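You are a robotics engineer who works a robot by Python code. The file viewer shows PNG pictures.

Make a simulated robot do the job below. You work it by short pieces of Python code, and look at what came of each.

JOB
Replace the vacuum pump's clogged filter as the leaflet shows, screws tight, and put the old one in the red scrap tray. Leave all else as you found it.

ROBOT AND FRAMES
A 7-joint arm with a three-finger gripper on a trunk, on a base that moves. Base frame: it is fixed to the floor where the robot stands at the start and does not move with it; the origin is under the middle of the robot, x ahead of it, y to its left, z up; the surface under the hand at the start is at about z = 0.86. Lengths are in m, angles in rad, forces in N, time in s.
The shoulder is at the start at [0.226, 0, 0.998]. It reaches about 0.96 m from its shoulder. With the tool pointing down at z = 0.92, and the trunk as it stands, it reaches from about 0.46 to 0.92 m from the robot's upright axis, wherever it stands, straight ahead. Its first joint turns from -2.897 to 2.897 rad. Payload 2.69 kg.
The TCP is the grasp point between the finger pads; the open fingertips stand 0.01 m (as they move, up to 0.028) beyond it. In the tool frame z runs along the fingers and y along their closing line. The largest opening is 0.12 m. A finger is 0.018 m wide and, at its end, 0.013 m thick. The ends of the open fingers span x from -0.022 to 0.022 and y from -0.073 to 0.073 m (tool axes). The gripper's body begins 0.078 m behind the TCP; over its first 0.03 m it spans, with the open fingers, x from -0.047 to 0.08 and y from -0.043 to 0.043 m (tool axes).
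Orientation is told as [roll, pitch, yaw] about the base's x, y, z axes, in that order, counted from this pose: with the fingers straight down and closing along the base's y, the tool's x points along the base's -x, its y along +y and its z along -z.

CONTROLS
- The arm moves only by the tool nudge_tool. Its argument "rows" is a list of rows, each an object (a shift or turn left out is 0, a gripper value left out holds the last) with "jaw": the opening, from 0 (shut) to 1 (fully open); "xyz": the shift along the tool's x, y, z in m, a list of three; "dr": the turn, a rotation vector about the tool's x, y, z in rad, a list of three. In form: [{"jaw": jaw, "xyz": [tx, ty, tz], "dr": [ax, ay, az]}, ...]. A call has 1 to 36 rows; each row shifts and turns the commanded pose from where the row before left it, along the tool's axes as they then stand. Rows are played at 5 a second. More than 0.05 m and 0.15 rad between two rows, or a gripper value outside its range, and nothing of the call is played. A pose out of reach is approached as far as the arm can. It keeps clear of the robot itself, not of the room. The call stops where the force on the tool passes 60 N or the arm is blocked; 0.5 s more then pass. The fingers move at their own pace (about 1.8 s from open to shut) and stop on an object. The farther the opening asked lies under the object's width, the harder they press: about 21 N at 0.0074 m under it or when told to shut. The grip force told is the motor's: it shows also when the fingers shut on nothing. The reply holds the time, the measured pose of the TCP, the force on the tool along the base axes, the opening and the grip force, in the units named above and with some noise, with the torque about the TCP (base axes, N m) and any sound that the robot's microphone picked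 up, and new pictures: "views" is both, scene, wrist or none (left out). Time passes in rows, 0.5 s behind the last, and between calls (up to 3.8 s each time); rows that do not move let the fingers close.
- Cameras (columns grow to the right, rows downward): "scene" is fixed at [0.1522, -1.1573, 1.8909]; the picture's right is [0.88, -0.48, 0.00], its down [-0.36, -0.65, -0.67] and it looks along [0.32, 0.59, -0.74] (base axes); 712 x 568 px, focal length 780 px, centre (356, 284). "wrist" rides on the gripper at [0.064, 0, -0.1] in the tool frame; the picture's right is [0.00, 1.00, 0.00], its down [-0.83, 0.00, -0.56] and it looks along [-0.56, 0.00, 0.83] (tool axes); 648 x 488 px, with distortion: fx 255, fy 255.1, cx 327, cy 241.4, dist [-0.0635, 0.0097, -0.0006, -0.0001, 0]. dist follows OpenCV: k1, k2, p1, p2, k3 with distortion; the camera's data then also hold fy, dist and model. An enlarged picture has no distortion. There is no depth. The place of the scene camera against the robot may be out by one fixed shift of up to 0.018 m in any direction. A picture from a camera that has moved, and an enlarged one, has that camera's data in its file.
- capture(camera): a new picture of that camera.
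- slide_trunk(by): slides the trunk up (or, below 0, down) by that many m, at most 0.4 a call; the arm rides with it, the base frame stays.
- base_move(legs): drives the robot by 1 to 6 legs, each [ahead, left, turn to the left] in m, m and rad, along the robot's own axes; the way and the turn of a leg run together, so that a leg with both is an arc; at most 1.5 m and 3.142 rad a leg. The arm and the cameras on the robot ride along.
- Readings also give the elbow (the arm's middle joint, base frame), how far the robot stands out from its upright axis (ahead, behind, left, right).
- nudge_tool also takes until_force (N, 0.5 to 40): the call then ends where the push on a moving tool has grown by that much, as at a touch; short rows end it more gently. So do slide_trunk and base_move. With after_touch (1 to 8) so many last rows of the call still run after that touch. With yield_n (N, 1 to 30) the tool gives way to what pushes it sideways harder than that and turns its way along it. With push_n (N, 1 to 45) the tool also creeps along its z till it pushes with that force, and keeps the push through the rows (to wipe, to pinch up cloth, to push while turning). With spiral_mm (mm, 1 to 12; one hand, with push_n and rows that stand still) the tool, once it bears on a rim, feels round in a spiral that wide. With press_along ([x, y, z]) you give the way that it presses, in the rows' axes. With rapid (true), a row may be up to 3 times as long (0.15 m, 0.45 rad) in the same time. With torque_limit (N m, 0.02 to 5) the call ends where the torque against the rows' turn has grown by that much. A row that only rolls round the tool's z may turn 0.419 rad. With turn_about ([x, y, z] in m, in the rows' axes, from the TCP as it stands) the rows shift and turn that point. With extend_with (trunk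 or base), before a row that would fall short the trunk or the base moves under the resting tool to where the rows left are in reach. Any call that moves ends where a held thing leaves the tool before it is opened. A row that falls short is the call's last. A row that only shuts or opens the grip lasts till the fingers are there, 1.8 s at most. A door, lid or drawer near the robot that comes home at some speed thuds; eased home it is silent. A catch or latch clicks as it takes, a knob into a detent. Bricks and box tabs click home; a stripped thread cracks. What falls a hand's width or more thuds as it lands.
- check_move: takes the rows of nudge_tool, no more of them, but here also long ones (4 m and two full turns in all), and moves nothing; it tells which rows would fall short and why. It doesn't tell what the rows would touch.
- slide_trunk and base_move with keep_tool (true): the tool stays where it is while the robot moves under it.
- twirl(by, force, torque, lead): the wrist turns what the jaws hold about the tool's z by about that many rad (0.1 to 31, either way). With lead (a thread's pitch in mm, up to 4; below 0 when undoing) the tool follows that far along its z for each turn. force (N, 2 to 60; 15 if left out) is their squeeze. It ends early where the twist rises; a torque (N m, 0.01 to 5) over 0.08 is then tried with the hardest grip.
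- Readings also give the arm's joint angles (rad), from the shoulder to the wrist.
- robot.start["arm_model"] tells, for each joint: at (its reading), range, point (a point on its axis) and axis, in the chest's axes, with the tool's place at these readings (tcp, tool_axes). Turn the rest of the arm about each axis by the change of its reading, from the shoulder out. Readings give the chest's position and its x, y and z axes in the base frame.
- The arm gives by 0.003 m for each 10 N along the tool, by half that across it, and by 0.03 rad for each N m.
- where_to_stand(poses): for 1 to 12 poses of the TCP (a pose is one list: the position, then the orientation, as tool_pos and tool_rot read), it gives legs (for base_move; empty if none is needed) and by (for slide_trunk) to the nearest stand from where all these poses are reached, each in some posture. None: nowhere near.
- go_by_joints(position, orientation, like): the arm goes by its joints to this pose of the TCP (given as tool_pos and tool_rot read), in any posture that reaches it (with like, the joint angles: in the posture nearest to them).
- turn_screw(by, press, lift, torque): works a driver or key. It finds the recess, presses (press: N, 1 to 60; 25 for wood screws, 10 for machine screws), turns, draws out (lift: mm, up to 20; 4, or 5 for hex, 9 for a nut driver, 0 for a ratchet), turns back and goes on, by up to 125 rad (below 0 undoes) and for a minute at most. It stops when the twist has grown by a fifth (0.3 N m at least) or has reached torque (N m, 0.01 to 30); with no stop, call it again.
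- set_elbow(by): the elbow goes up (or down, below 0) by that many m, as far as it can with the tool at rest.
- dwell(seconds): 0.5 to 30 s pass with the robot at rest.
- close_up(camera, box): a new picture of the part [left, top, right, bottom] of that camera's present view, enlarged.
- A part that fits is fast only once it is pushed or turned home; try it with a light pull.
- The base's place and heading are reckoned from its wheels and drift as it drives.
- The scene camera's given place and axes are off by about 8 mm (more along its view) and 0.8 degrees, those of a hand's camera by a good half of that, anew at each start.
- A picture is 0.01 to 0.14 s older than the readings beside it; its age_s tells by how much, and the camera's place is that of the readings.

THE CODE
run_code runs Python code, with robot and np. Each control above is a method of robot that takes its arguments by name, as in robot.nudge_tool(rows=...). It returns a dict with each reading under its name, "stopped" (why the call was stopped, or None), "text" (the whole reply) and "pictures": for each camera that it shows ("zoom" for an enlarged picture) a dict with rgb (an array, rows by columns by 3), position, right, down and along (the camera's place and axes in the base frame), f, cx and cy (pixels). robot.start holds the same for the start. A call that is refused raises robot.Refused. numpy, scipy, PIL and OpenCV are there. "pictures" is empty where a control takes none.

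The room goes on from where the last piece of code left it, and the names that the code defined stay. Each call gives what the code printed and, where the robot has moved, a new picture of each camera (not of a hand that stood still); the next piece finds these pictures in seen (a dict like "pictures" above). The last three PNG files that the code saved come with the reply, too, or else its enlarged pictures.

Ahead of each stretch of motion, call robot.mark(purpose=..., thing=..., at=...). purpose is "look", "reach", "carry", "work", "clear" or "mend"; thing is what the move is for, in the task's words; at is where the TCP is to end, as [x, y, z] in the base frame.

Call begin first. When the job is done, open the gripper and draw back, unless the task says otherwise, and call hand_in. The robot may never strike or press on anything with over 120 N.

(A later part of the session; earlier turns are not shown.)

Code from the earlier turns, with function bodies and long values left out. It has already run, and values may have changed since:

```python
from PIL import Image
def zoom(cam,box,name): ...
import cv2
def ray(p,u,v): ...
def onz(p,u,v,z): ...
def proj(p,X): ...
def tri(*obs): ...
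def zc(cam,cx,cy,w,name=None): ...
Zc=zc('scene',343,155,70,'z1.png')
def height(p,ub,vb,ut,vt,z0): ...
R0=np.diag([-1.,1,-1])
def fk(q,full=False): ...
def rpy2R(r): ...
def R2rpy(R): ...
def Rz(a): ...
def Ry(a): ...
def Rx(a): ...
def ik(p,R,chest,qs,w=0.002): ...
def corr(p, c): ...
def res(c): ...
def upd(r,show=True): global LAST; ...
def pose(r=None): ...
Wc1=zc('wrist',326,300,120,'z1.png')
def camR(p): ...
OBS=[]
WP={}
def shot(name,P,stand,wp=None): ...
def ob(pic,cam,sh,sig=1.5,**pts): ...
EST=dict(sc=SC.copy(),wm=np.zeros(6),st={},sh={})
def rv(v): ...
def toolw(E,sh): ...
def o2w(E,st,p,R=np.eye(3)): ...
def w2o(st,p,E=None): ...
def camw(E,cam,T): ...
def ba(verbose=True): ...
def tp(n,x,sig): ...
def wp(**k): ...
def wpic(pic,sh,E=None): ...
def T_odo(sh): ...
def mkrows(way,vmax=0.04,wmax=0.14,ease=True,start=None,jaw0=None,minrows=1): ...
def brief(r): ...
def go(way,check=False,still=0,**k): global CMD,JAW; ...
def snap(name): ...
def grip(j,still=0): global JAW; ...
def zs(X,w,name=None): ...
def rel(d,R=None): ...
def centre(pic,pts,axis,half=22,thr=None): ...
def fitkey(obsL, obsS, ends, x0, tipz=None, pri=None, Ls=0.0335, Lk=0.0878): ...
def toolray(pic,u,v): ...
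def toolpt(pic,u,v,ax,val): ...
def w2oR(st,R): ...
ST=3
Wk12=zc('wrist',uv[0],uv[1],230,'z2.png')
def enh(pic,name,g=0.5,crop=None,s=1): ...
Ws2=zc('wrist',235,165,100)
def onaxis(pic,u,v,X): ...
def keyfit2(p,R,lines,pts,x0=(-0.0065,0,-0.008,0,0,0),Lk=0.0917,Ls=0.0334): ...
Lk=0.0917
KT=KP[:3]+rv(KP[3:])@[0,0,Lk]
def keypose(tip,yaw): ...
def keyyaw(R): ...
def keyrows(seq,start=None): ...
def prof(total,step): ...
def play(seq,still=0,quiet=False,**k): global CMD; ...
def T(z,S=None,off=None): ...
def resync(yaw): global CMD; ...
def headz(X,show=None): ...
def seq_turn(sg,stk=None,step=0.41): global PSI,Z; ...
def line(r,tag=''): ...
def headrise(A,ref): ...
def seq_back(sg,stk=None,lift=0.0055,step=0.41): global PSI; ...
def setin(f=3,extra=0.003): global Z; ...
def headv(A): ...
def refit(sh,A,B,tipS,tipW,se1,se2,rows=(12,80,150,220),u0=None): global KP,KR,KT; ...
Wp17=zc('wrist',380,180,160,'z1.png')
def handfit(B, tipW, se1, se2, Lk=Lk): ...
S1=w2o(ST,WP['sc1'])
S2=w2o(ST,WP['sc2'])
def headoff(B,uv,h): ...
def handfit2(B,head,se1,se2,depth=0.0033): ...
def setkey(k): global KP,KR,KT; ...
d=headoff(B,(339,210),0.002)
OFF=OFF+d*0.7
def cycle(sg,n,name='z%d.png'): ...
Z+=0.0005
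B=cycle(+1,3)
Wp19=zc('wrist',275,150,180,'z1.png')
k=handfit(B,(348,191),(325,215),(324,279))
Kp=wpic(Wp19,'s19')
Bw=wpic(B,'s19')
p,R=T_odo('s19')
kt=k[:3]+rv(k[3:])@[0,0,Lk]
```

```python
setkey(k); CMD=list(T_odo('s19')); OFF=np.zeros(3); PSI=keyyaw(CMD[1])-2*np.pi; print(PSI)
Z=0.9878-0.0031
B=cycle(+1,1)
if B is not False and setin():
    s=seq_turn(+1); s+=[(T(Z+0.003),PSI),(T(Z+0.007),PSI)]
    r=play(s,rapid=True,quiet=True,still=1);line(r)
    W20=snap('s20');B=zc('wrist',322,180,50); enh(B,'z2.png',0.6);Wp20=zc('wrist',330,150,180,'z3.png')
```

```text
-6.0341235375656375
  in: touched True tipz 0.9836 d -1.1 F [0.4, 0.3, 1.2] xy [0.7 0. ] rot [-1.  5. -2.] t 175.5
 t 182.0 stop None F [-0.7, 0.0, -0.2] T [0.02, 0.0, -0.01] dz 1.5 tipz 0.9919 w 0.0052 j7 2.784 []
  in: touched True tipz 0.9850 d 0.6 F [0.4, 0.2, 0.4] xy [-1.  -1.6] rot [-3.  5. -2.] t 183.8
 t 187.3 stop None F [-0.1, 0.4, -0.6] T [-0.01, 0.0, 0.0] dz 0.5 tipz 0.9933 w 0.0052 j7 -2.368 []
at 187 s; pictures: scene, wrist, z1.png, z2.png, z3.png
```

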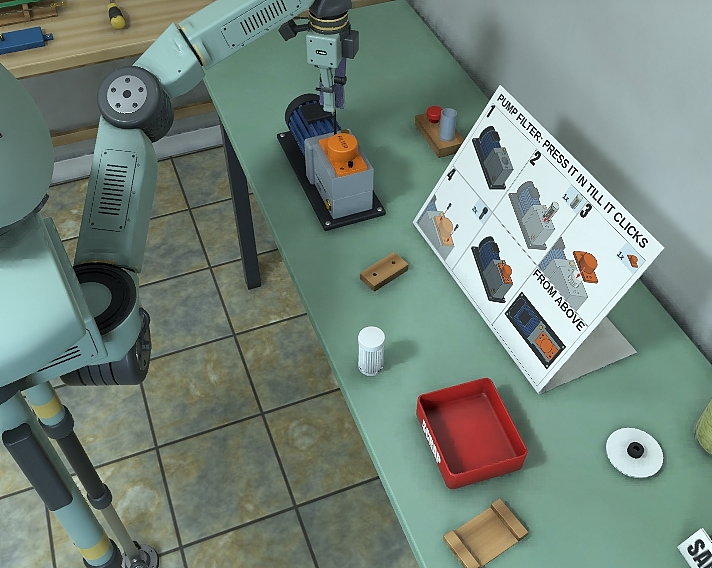

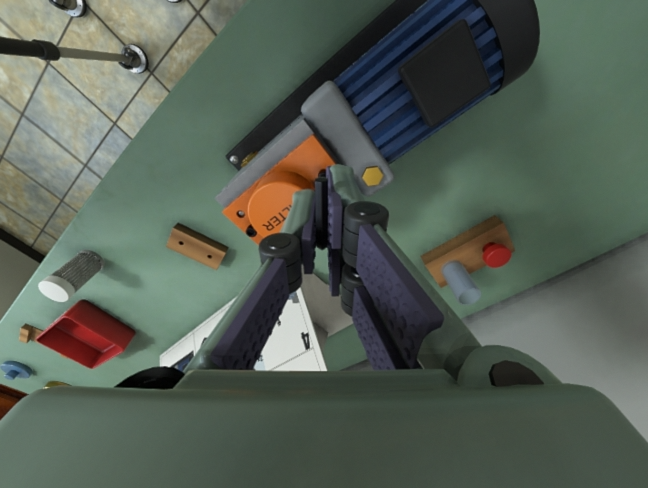

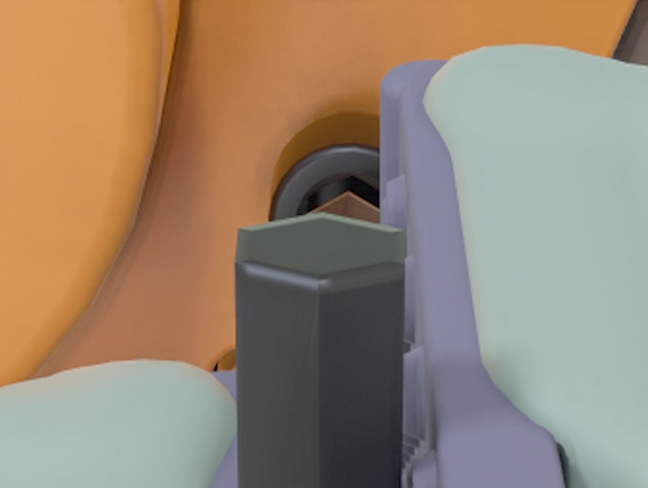

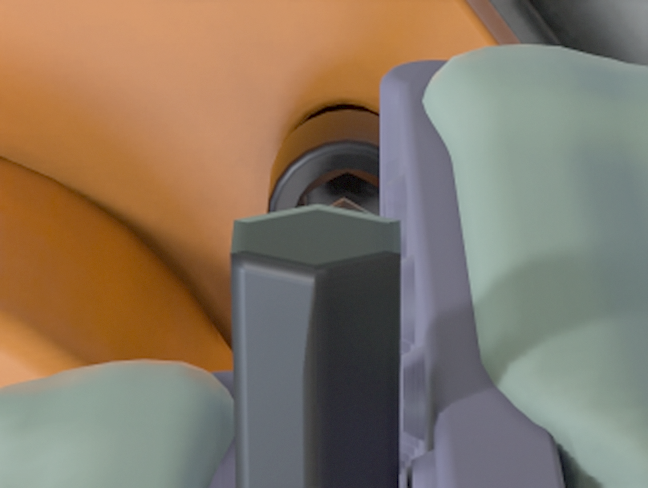

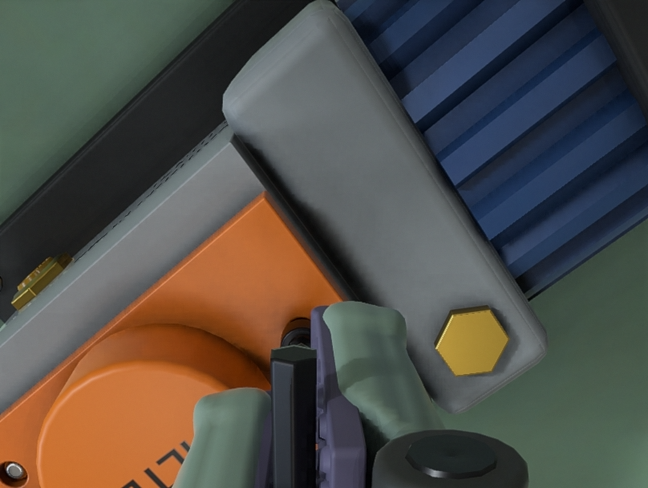

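```python
Wq20=zc('wrist',270,185,130,'z1.png')
ob(Wp20,'w','s20',1.5,cD=(266,192))
A20=zs(S1+[0,0.02,0.004],70,'z2.png')
```

```text
at 187 s; pictures: z1.png, z2.png
```

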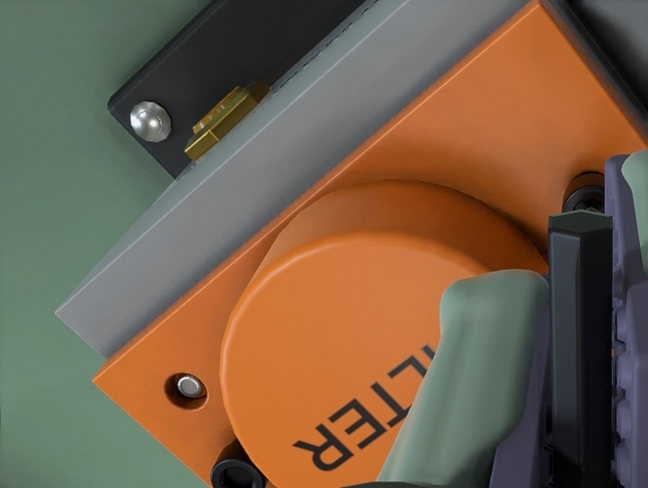

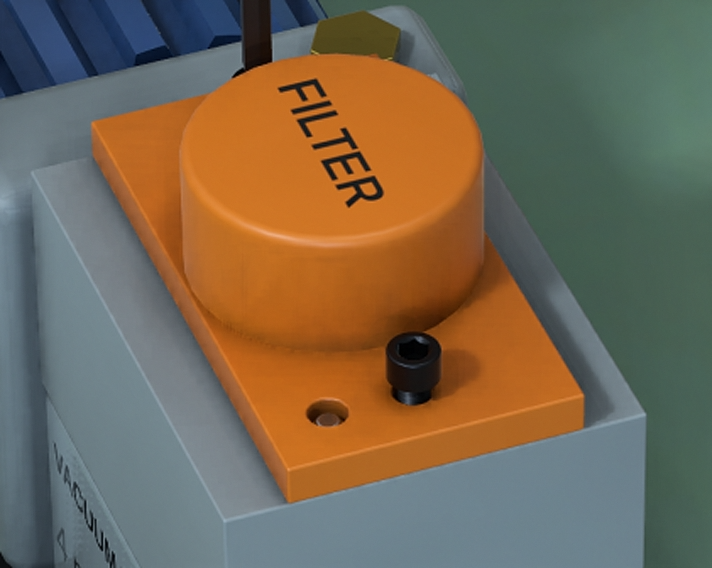

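```python
ob(Wq20,'w','s20',1.5,dw1=(186.5,390),cA=(92,380),gA=(55,313));ba()
As=wpic(A20,None);print('s1',onaxis(As,413.5,350,WP['sc1']),'s2 wrist',onaxis(wpic(B,'s20'),348,214,WP['sc2']))
im=cv2.resize(A20['rgb'][40:110,210:300],None,fx=8,fy=8,interpolation=cv2.INTER_CUBIC).copy()
for h,c in((0.003,(255,0,0)),(0.004,(0,255,0)),(0.005,(0,255,255))):
    for a in np.linspace(0,6.28,90):
        uv=(proj(As,WP['sc2']+[0.0049*np.cos(a),0.0049*np.sin(a),h])-[210,40])*8; cv2.circle(im,(int(uv[0]),int(uv[1])),1,c,-1)
Image.fromarray(im).save('z1.png')
```

```text
rms 0.34 0.41 sc [-0.0088  0.0021  0.0001 -0.021  -0.0051 -0.006 ] wm [-0.0058  0.     -0.0002 -0.003   0.0017  0.0001] st {1: array([ 0.0009, -0.0009,  0.002 ]), 2: array([ 0.0001, -0.0018,  0.0009]), 3: array([ 0.0007, -0.0003,  0.0021])}
bad []
s1 (np.float64(0.9885606352540846), array([ 0.0002, -0.0001])) s2 wrist (np.float64(0.989570528323033), array([0.0003, 0.0002]))
at 187 s; pictures: z1.png
```

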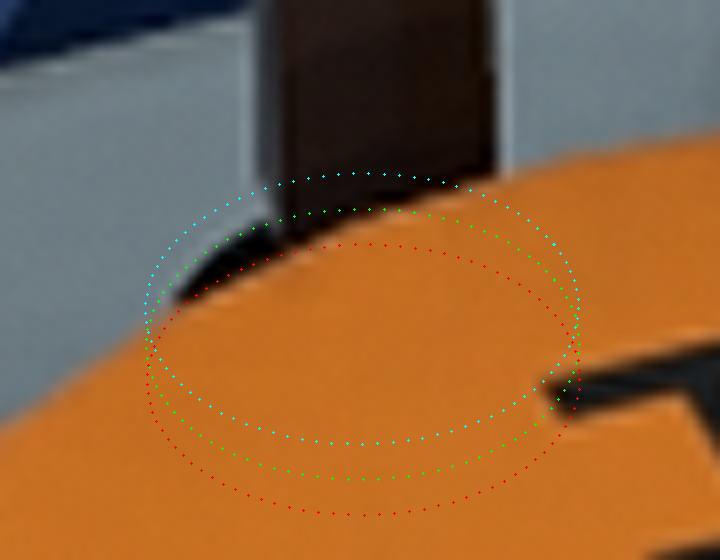

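```python
setkey(handfit(B,(344,198),(317,204),(316,267))); CMD=list(T_odo('s20')); OFF=np.zeros(3); PSI=keyyaw(CMD[1])
H1=w2o(ST,WP['h1']);print(H1)
tip0=CMD[0]+CMD[1]@KT
way=[keypose([tip0[0],tip0[1]-0.001,1.014],PSI-0.05),keypose([0.628,-0.235,1.014],-1.15),keypose([H1[0]+0.003,H1[1]+0.02,0.935],-1.5),keypose(H1+[0,0,0.006],-1.6)]
go(way,check=True,vmax=0.03)
robot.mark(purpose='carry',thing='hex key',at=[float(v) for v in way[-1][0]-[0,0,0.02]])
r=go(way,vmax=0.03,still=1);PSI=-1.6
W21=snap('s21');B=zc('wrist',322,180,50); enh(B,'z2.png',0.8);A=zs(H1+[0,0,0.004],40,'z1.png');Wp21=zc('wrist',345,160,150,'z3.png')
```

```text
hand only [-0.0065  0.     -0.0065 -0.002  -0.007   0.0031] [-0.0072  0.0002  0.0852] [-0.    0.   -0.    0.03 -0.06  0.01 -0.03  0.06 -0.01  0.02  0.03  0.01  0.02]
[ 0.5975 -0.3792  0.8755]
13 rows every row is in reach
t 190.5 stop None pos [ 0.5959 -0.3724  0.9655] rot [-0.007, 0.009, -1.6] F [0.1, 0.4, 0.1] T [-0.03, -0.02, 0.0] w 0.0052 g 20.2 
 q [-1.045, 1.963, 1.344, 1.787, 1.138, 1.702, -2.353] dev mm [-1.7  0.3 -1.2] mrad [ 2.1  4.9 -3.1]
  ["joints allow a turn about the tool's z of: [5.411, -0.698]"]
at 191 s; pictures: scene, wrist, z2.png, z1.png, z3.png
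```

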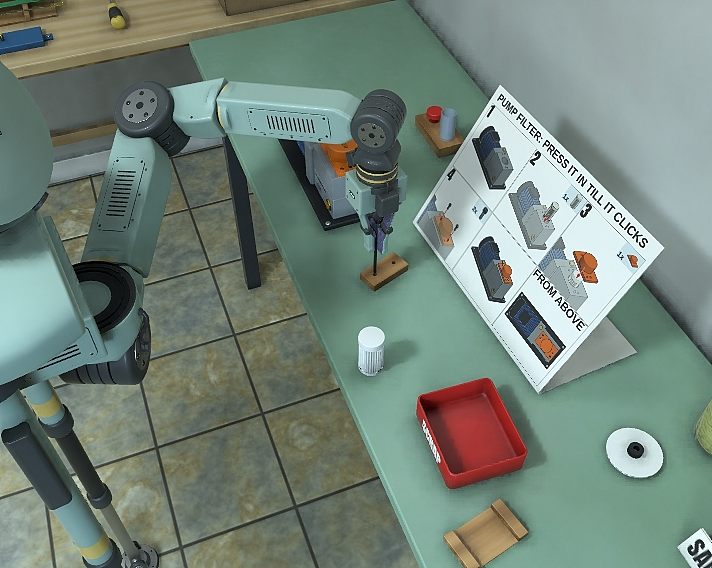

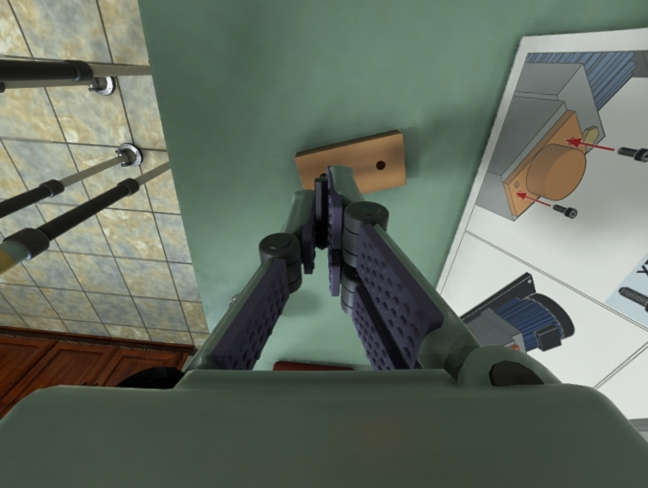

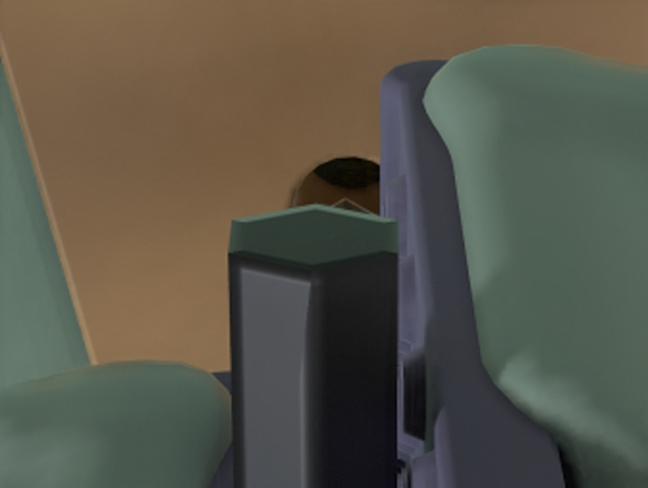

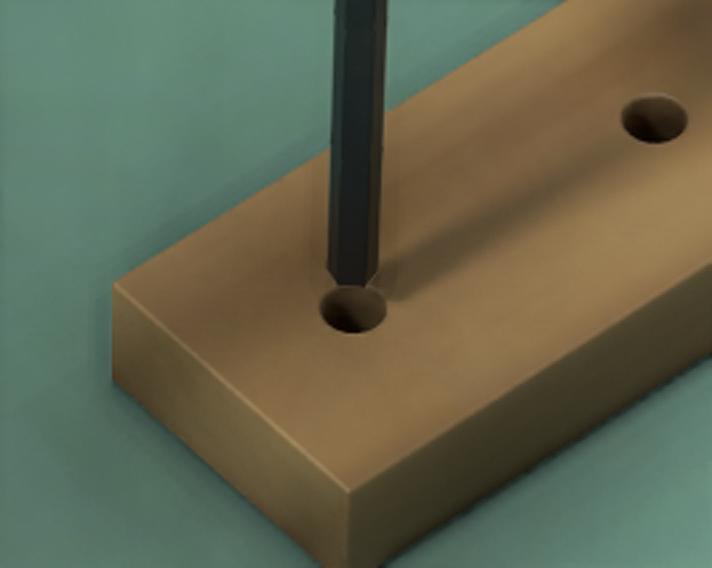

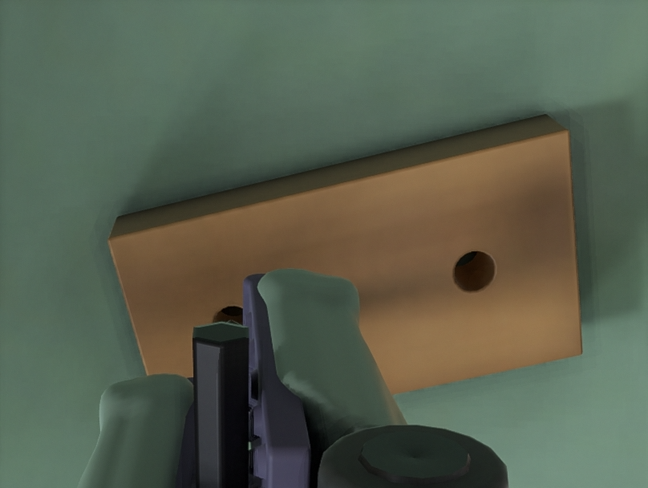

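```python
ob(Wp21,'w','s21',1.5,h2=(475,271),hA=(108,240),hC=(582,353),hD=(569,130))
z=(CMD[0]+CMD[1]@KT)[2]
r=play([([H1[0],H1[1],v],PSI) for v in np.linspace(z,0.8585,8)[1:]],until_force=3)
p,R=pose();print('tip',p+R@KT)
CMD=[np.r_[keypose(H1,PSI)[0][:2],p[2]],keypose(H1,PSI)[1]]
if (p+R@KT)[2]<0.864:
    robot.mark(purpose='clear',thing='hex key',at=[float(v) for v in CMD[0]+[0,0,0.05]])
    rows,poses=mkrows([(CMD[0]+[0,0,0.05],CMD[1],0.3)],vmax=0.03,jaw0=0.22)
    r=upd(robot.nudge_tool(rows=[dict(jaw=0.22)]+rows),False);JAW=0.3;CMD=list(poses[-1]);brief(r)
    W22=snap('s22');Wk22=zc('wrist',324,200,200,'z1.png');G22=zs(H1+[0,0,0.045],100,'z2.png')
```

```text
t 192.3 stop None pos [ 0.5961 -0.3726  0.9438] rot [-0.007, 0.009, -1.6] F [-0.4, 0.0, -0.3] T [0.01, 0.03, 0.0] w 0.0052 g 19.5 
 q [-1.049, 1.941, 1.375, 1.819, 1.166, 1.669, -2.365] dev mm [-1.5  0.1  0.1] mrad [ 2.1  4.9 -3.1]
  ["joints allow a turn about the tool's z of: [5.411, -0.698]"]
tip [ 0.5955 -0.379   0.8585]
t 193.9 stop None pos [ 0.5963 -0.3727  0.9941] rot [-0.005, 0.01, -1.601] F [-0.8, -0.2, -0.6] T [0.0, 0.03, 0.01] w 0.0357 g 0.1 
 q [-1.044, 2.004, 1.312, 1.744, 1.098, 1.738, -2.335] dev mm [-1.3 -0.   0.3] mrad [ 3.   2.9 -4.1]
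  ["joints allow a turn about the tool's z of: [5.411, -0.698]"]
at 194 s; pictures: scene, wrist, z1.png, z2.png
```

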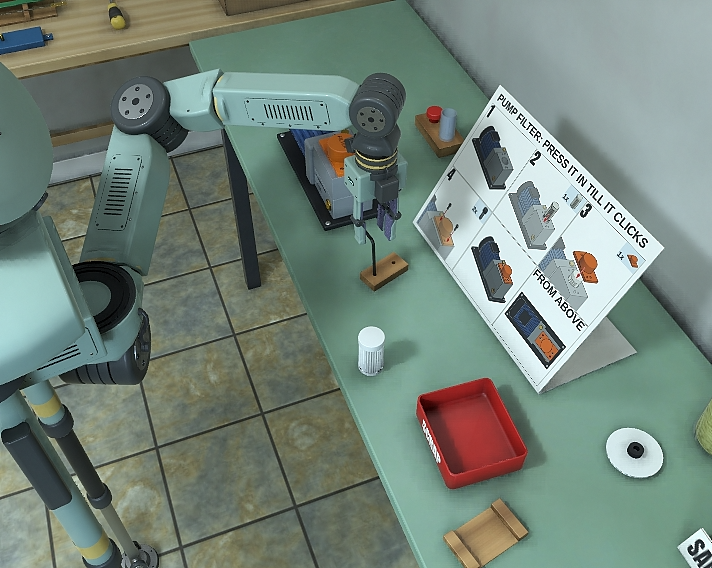

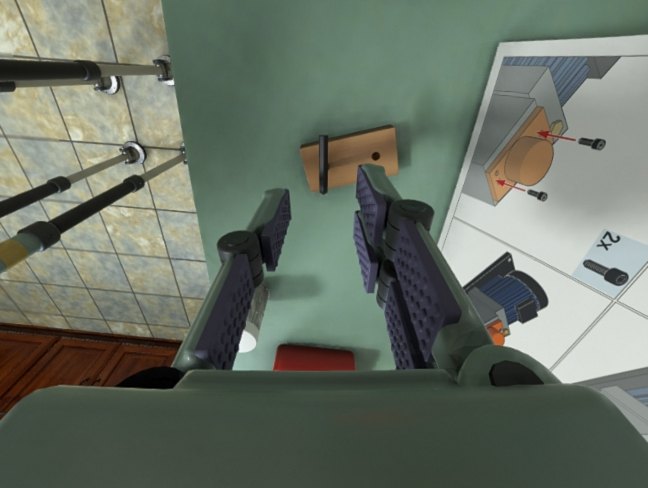

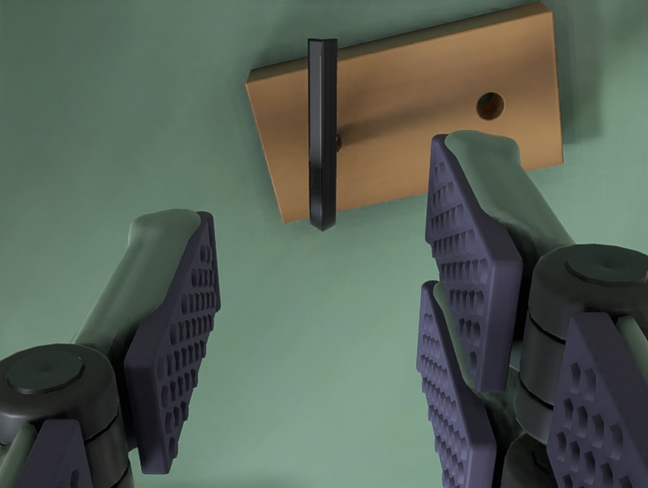

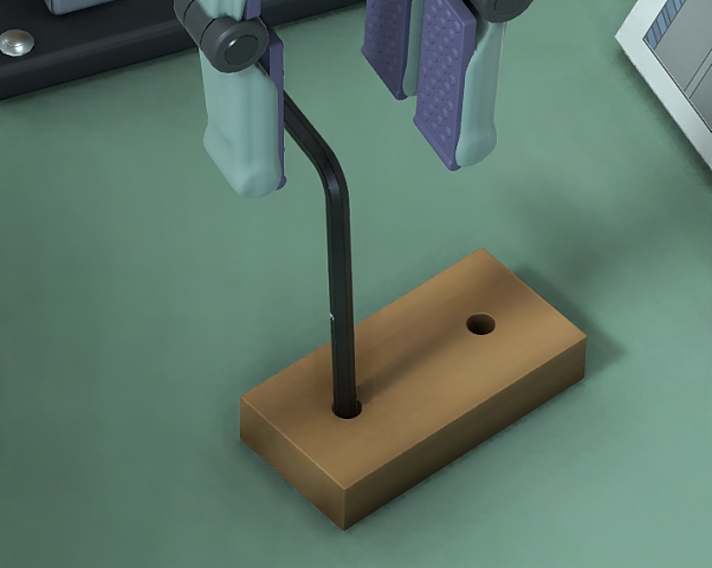

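```python
ob(Wk22,'w','s22',1.5,h2=(490,106),hA=(245,84),hB=(284,223),hC=(564,163),hD=(552,12)); ba()
CMD=list(T_odo('s22'))
CTR=w2o(ST,(WP['sc1']+WP['sc2'])/2); S1=w2o(ST,WP['sc1']);S2=w2o(ST,WP['sc2']); pyaw=np.arctan2(*(S2-S1)[1::-1])-np.pi/2;print(CTR,pyaw)
Rc=Rz(pyaw-np.pi/2)@R0
CG=np.array([CTR[0],CTR[1],1.011])
way=[((0.612,-0.30,1.05),Rz(-1.65)@R0,0.5),(CG+[0,0,0.036],Rc,0.66)]
robot.mark(purpose='reach',thing='filter cover',at=[float(v) for v in CG])
r=go(way,vmax=0.035,still=1)
W23=snap('s23');Wk23=zc('wrist',324,180,220,'z1.png');G23=zs(CTR+[0,0,0.02],110,'z2.png')
```

```text
rms 0.35 0.44 sc [-0.0092  0.0018 -0.0008 -0.0223 -0.0043 -0.0057] wm [-0.0054  0.      0.0005 -0.003   0.0019  0.0002] st {1: array([ 0.0009, -0.0008,  0.0025]), 2: array([-0.0002, -0.0015,  0.0002]), 3: array([ 0.001 , -0.0005,  0.0045])}
bad [('w', 's20', 'cD', np.float64(3.2))]
[ 0.6447 -0.1729  0.985 ] -0.1317048146637365
t 196.3 stop None pos [ 0.6445 -0.1727  1.046 ] rot [-0.001, -0.002, -1.7] F [-1.0, 0.2, 0.7] T [0.0, 0.0, -0.02] w 0.0817 g 0.6 
 q [-1.11, 1.981, 1.33, 1.23, 1.241, 1.916, -1.67] dev mm [-0.2  0.2 -1. ] mrad [-1.9  1.3  2.5]
  ["joints allow a turn about the tool's z of: [4.712, -1.396]"]
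at 196 s; pictures: scene, wrist, z1.png, z2.png
```

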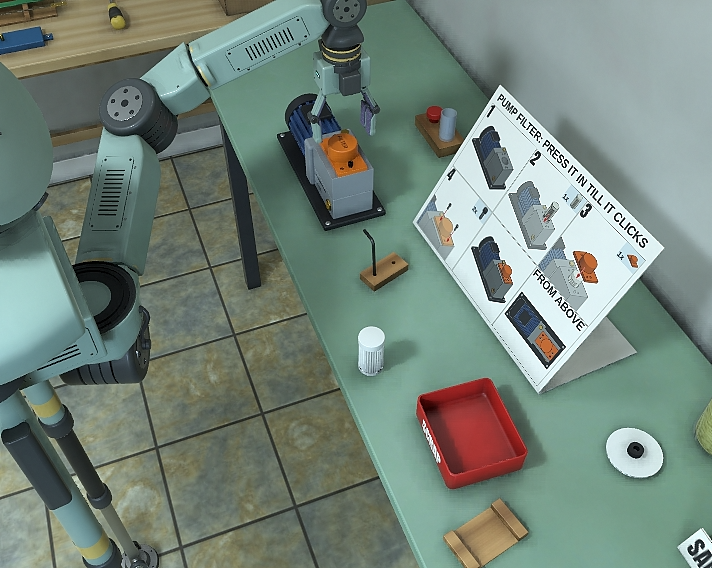

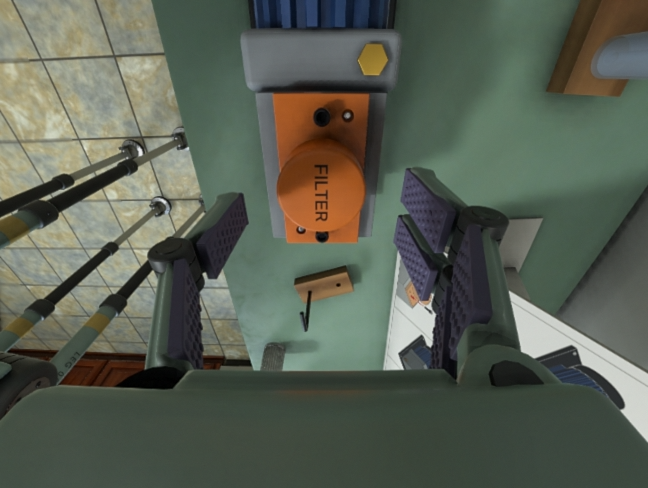

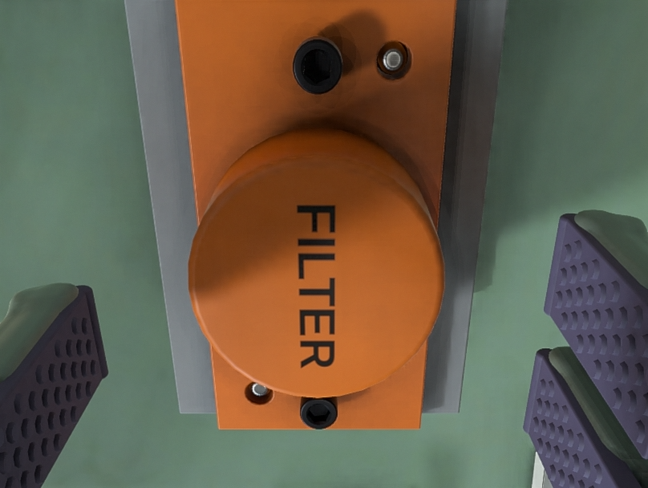

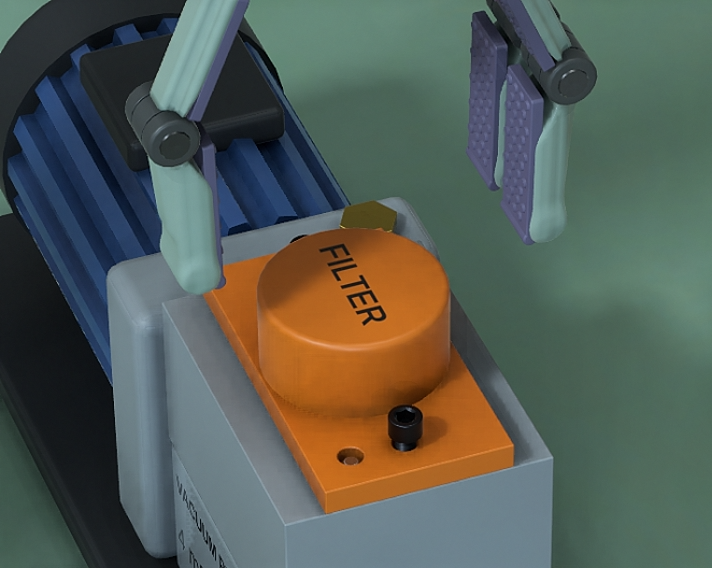

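```python
OBS[:]=[o for o in OBS if not(o['shot']=='s20' and o['pt']=='cD')]
wp(gB=(0.677,-0.229,0.971),gD=(0.613,-0.117,0.971),pin1=(0.6235,-0.2105,0.977),pin2=(0.666,-0.135,0.977))
ob(Wk23,'w','s23',1.5,gA=(178,413),gB=(461,413),pin1=(259,388.5),pin2=(392.5,59.5))
ob(G23,'s',None,1.5,gA=(286,524),gB=(553,459),gD=(162,302))
ob(Zc,'s',None,1.5,gB=(666,424),pin1=(348,430))
ob(Wk12,'w','s12',1.5,gB=(417,398),pin1=(242.5,334))
ob(Wp17,'w','s17',1.5,pin1=(107.5,130.5),pin2=(454,333),gD=(598,62))
ob(Ws2,'w','s13',1.5,pin2=(240,171))
ob(Wc1,'w','s1',1.5,gD=(609,90),pin1=(121,158),pin2=(496,306))
ba()
for n in('pin1','pin2','gA','gB','gD'):print(n,w2o(ST,WP[n]))
K=wpic(Wk23,'s23'); dc=(onz(K,188,285,1.003)+onz(K,445,285,1.003))/2; dc2=(onz(K,317,397,1.003)+onz(K,317,158,1.003))/2
print(w2o(ST,dc),w2o(ST,dc2),w2o(ST,(WP['sc1']+WP['sc2'])/2),T_odo('s23')[0])
CTR=w2o(ST,(WP['sc1']+WP['sc2'])/2)
CMD=list(T_odo('s23')); CG=np.array([CTR[0],CTR[1],1.011])
r=go([(CG,Rc,0.6)],vmax=0.02)
r=grip(0.3)
W24=snap('s24');Wk24=zc('wrist',324,190,260,'z1.png');G24=zs(CTR+[0,0,0.01],100,'z2.png')
```

```text
rms 0.28 0.44 sc [-0.0096  0.0017 -0.0009 -0.0226 -0.0039 -0.0053] wm [-0.0047 -0.0002  0.0006 -0.003   0.002   0.0003] st {1: array([ 0.0008, -0.0008,  0.0018]), 2: array([-0.0002, -0.0014,  0.0002]), 3: array([ 0.0011, -0.0005,  0.0053])}
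bad []
pin1 [ 0.6235 -0.2104  0.9778]
pin2 [ 0.6659 -0.1358  0.9782]
gA [ 0.5986 -0.219   0.9716]
gB [ 0.6775 -0.2294  0.9712]
gD [ 0.6124 -0.1167  0.9716]
[ 0.6449 -0.1725  1.003 ] [ 0.6449 -0.1734  1.003 ] [ 0.6447 -0.173   0.9851] [ 0.6456 -0.1735  1.0451]
t 197.4 stop None pos [ 0.6453 -0.1728  1.0114] rot [-0.001, 0.0, -1.711] F [0.7, -0.2, -0.6] T [-0.03, 0.02, 0.01] w 0.0717 g 0.0 
 q [-1.136, 1.925, 1.335, 1.309, 1.274, 1.88, -1.693] dev mm [0.6 0.2 0.4] mrad [ 0.1  1.  -8.5]
  ["joints allow a turn about the tool's z of: [4.712, -1.396]"]
t 198.3 stop None pos [ 0.645  -0.1728  1.0115] rot [-0.003, 0.0, -1.711] F [-0.6, -0.7, -0.8] T [0.04, 0.07, -0.02] w 0.0528 g 20.8 
 q [-1.134, 1.925, 1.335, 1.309, 1.274, 1.88, -1.693] dev mm [0.3 0.2 0.5] mrad [ 0.4  3.  -8.5]
  ['mean force: [-0.48, -0.12, -0.1]', "joints allow a turn about the tool's z of: [4.712, -1.396]"]
at 198 s; pictures: scene, wrist, z1.png, z2.png
```

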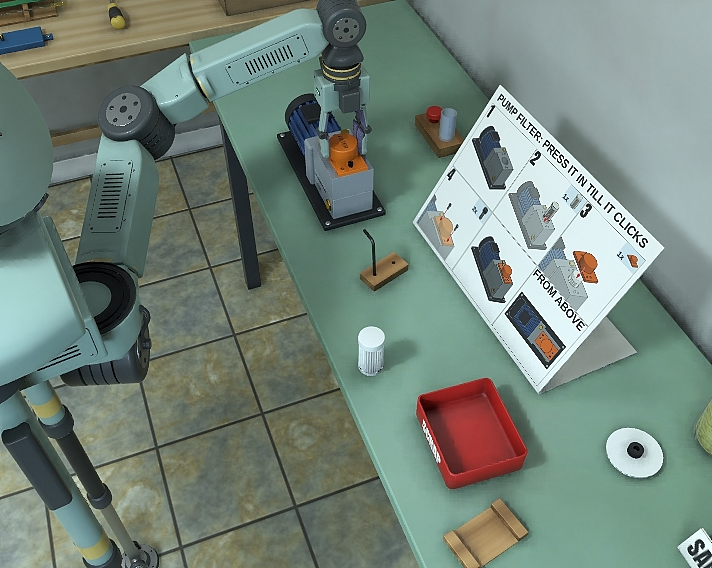

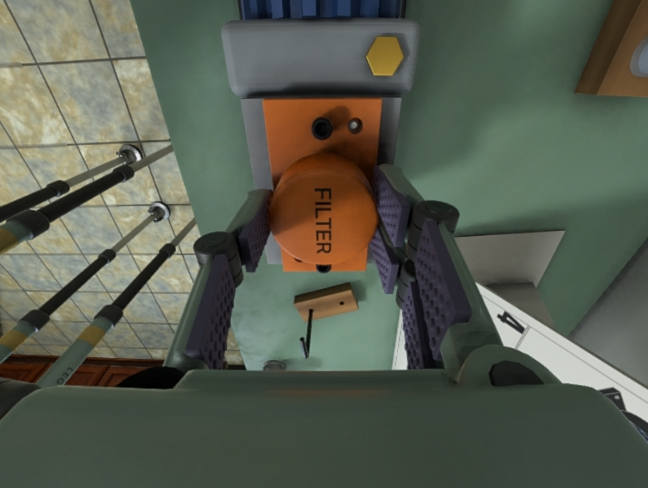

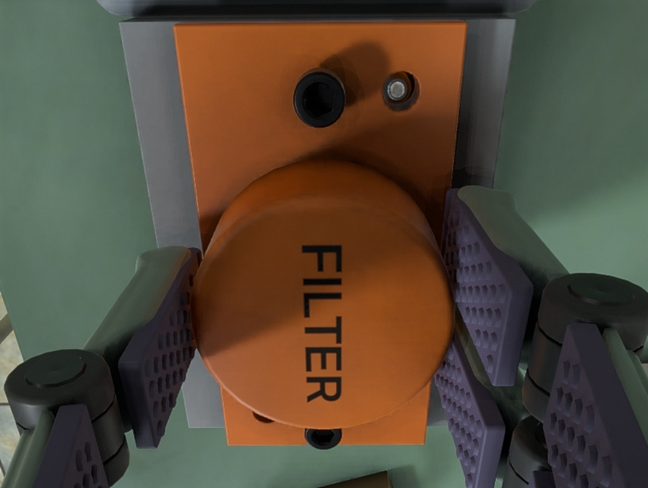

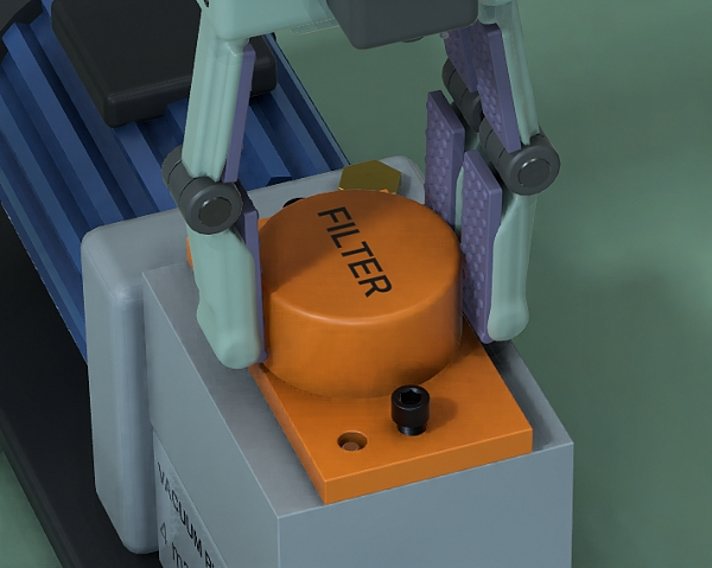

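```python
robot.mark(purpose='carry',thing='filter cover',at=[0.625,-0.505,0.899])
r=go([rel([0,0,0.012])],vmax=0.003,ease=False,until_force=8)
if not r['stopped']:
    r=go([rel([0,0,0.04])],vmax=0.012,until_force=8,still=0)
W25=snap('s25');Wk25=zc('wrist',324,190,260,'z1.png');G25=zs(CTR+[0,0,0.025],100,'z2.png')
```

```text
t 199.5 stop None pos [ 0.6444 -0.173   1.024 ] rot [-0.001, 0.0, -1.711] F [-0.3, -0.5, -0.5] T [0.0, 0.04, 0.04] w 0.0528 g 21.0 
 q [-1.127, 1.943, 1.328, 1.283, 1.265, 1.897, -1.682] dev mm [-0.3  0.   1. ] mrad [ 0.1  1.  -8.5]
  ["joints allow a turn about the tool's z of: [4.712, -1.396]"]
t 201.5 stop None pos [ 0.6448 -0.1729  1.0643] rot [-0.001, 0.0, -1.711] F [-1.0, 0.8, -0.3] T [0.01, 0.0, -0.01] w 0.0528 g 21.2 
 q [-1.089, 2.0, 1.311, 1.18, 1.244, 1.957, -1.642] dev mm [0.1 0.1 1.3] mrad [ 0.1  1.  -8.5]
  ["joints allow a turn about the tool's z of: [4.538, -1.396]"]
at 202 s; pictures: scene, wrist, z1.png, z2.png
```

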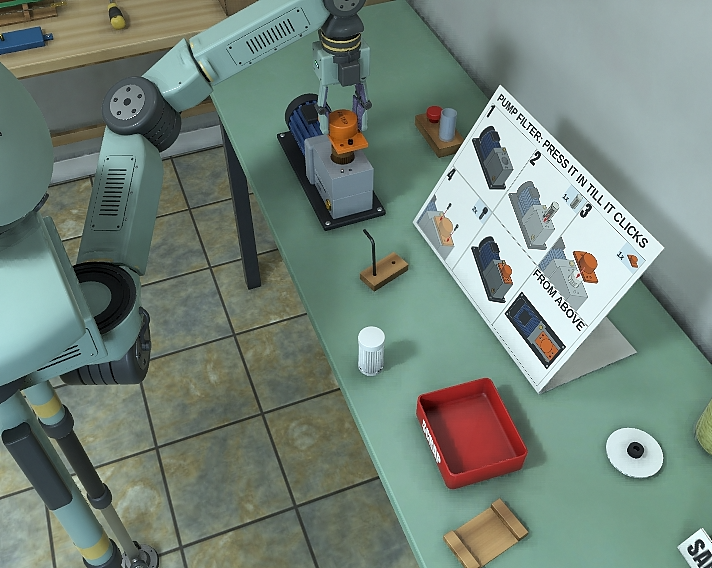

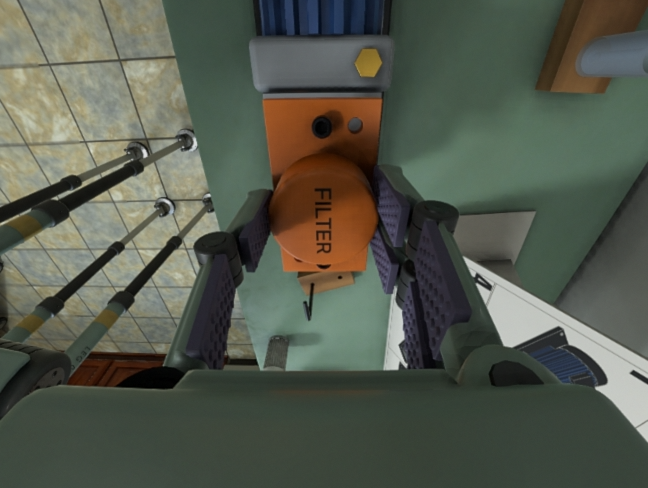

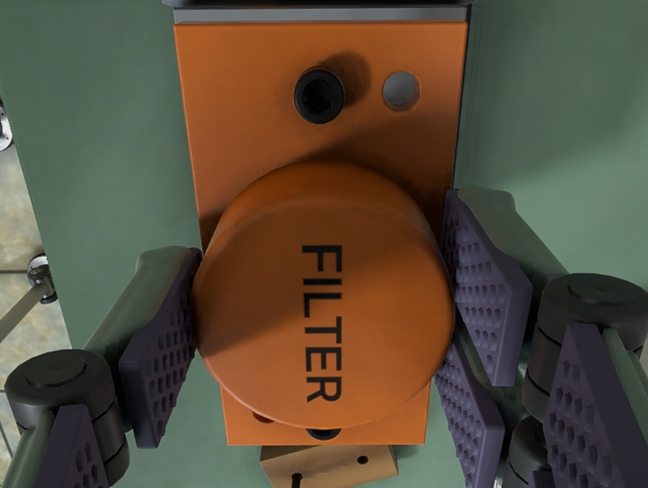

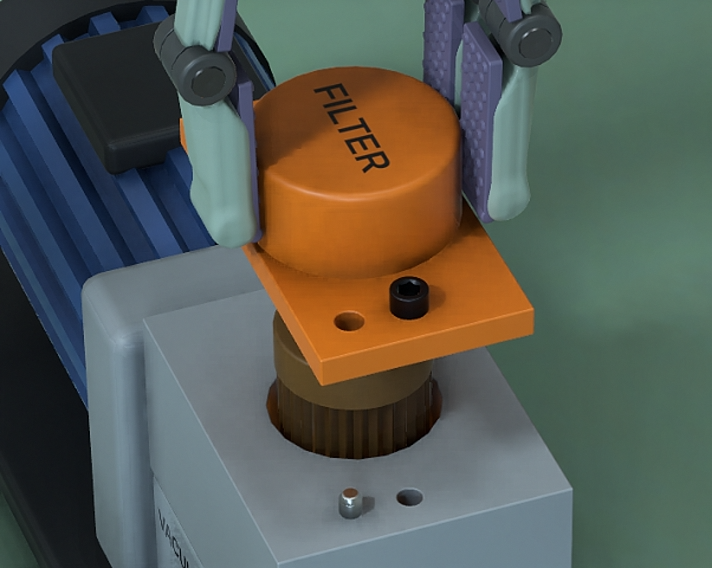

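```python
PARK=np.array([0.625,-0.505,0.900]); Rp=Rz(-1.75)@R0
way=[((0.64,-0.27,1.06),Rc),((0.627,-0.46,1.02),Rp),(PARK+[0,0,0.014],Rp)]
go(way,check=True,vmax=0.03)
r=go(way,vmax=0.03)
W26=snap('s26');G26=zs(CTR,70,'z1.png')
r=go([rel([0,0,-0.017])],vmax=0.0025,ease=False,until_force=4)
Wk26=zc('wrist',324,190,260,'z2.png');G26b=zs(PARK-[0,0,0.03],100,'z3.png')
```

```text
15 rows every row is in reach
t 204.9 stop None pos [ 0.6226 -0.5048  0.9148] rot [0.003, -0.002, -1.757] F [-0.1, -0.4, -0.5] T [-0.02, -0.02, 0.0] w 0.0528 g 21.0 
 q [-0.721, 1.934, 1.475, 1.733, 1.199, 1.599, -2.419] dev mm [-2.4  0.2  0.8] mrad [-2.5 -2.6 -7. ]
  ["joints allow a turn about the tool's z of: [5.411, -0.698]"]
t 206.6 stop None pos [ 0.6228 -0.5045  0.9001] rot [0.002, 0.0, -1.759] F [1.1, 0.6, 2.5] T [0.0, 0.08, -0.02] w 0.0528 g 20.9 
 q [-0.721, 1.916, 1.497, 1.747, 1.218, 1.578, -2.424] dev mm [-2.2  0.5  3.1] mrad [-0.4 -2.  -9. ]
  ["joints allow a turn about the tool's z of: [5.411, -0.698]"]
at 207 s; pictures: scene, wrist, z1.png, z2.png, z3.png
```

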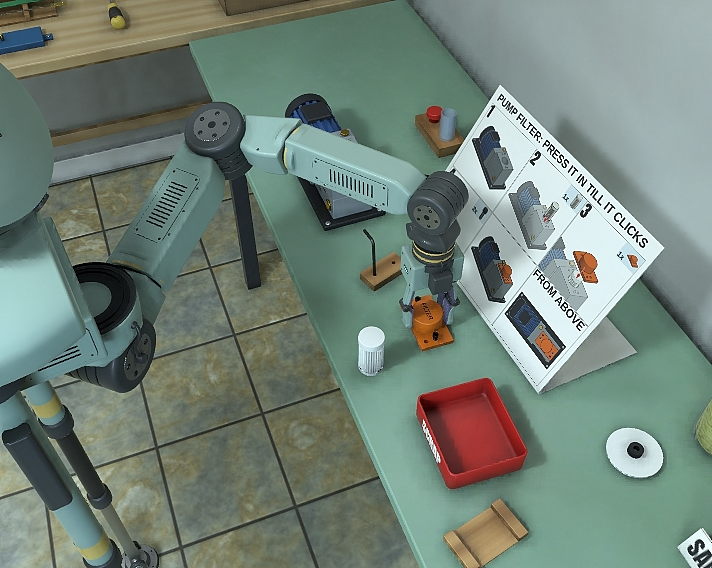

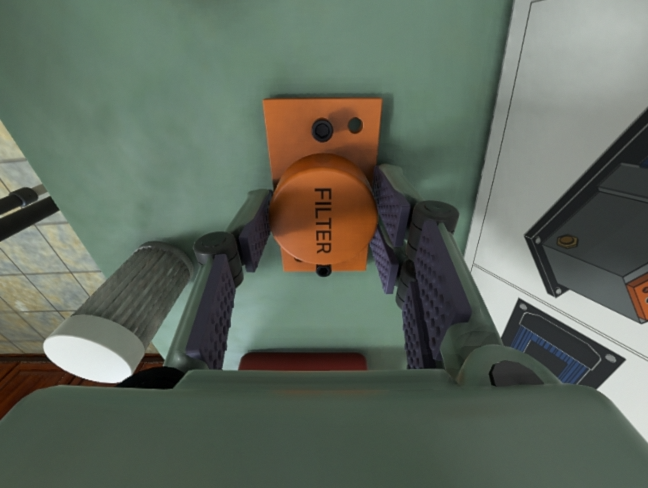

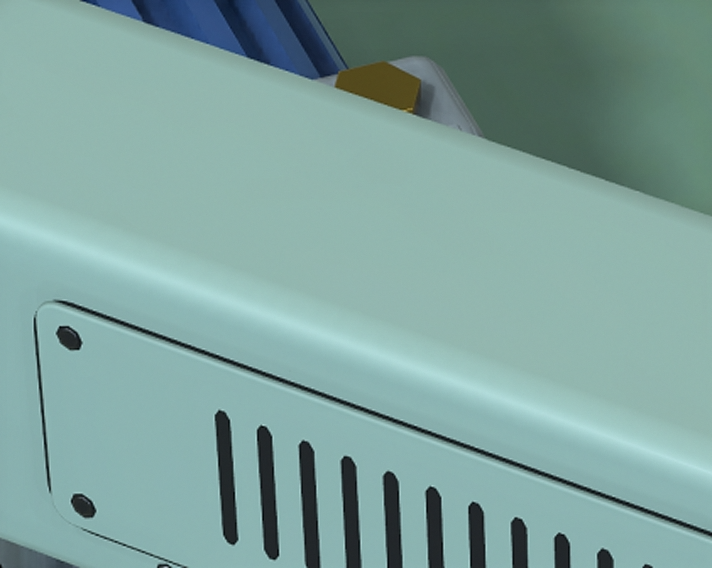

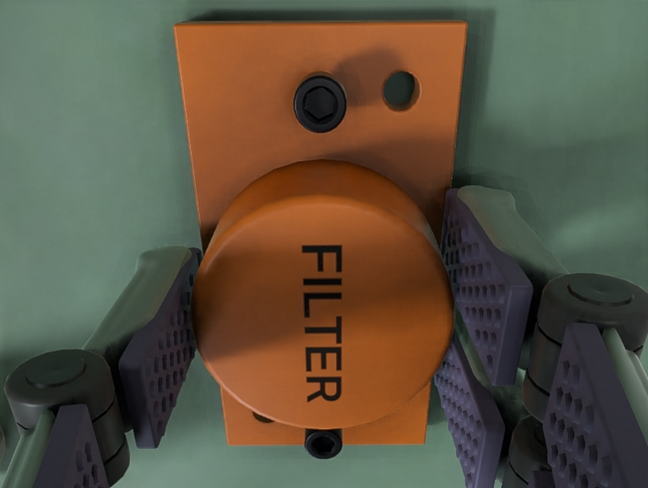

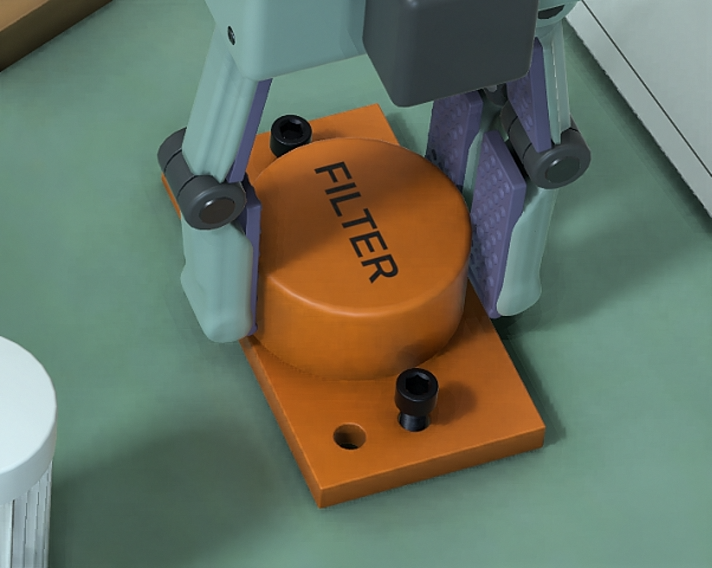

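```python
ob(Wk24,'w','s24',1.5,gD=(120,21),pin2=(398,89),gA=(188,429))
PARKED=T_odo('s26'); PARKED=(np.r_[PARKED[0][:2],pose()[0][2]],PARKED[1])
CMD=[np.array([0.6228,-0.5046,0.8995]),Rz(-1.758)@R0]
Rf=Rz(-2.2)@R0
FG=np.array([CTR[0],CTR[1],1.003])
robot.mark(purpose='clear',thing='filter cover',at=[0.623,-0.50,0.96])
rows,poses=mkrows([(CMD[0]+[0,0,0.045],CMD[1],0.62)],vmax=0.035,jaw0=0.6)
r=upd(robot.nudge_tool(rows=[dict(jaw=0.6)]+rows),False);JAW=0.62;CMD=list(poses[-1]);brief(r)
G27=zs(PARK-[0,0,0.03],100,'z3.png');W27=snap('s27');Wk27=zc('wrist',324,170,240)
robot.mark(purpose='reach',thing='old filter',at=[float(v) for v in FG])
r=go([((0.628,-0.44,1.015),Rz(-1.85)@R0,0.6),((0.642,-0.24,1.045),Rz(-2.13)@R0,0.52),(FG+[0,0,0.035],Rf,0.5)],vmax=0.04,still=1)
W28=snap('s28');Wk28=zc('wrist',324,180,220,'z1.png');G28=zs(CTR+[0,0,0.005],80,'z2.png')
```

```text
t 208.5 stop None pos [ 0.6243 -0.5031  0.9445] rot [0.005, -0.002, -1.759] F [0.3, 0.3, -0.3] T [-0.01, 0.03, -0.02] w 0.0744 g 0.1 
 q [-0.717, 1.955, 1.431, 1.698, 1.173, 1.648, -2.407] dev mm [1.5 1.5 0. ] mrad [-2.9 -4.5 -1. ]
  ["joints allow a turn about the tool's z of: [5.411, -0.698]"]
t 211.5 stop None pos [ 0.6431 -0.1717  1.0358] rot [0.001, -0.001, -2.193] F [0.2, -0.5, 0.2] T [0.02, 0.0, -0.05] w 0.0597 g 0.1 
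 q [-1.114, 1.932, 1.283, 1.258, 1.293, 1.939, -1.197] dev mm [-1.6  1.3 -2.2] mrad [-1.4 -0.2  7. ]
  ["joints allow a turn about the tool's z of: [4.189, -1.92]"]
at 212 s; pictures: scene, wrist, z3.png, z1.png, z2.png
```

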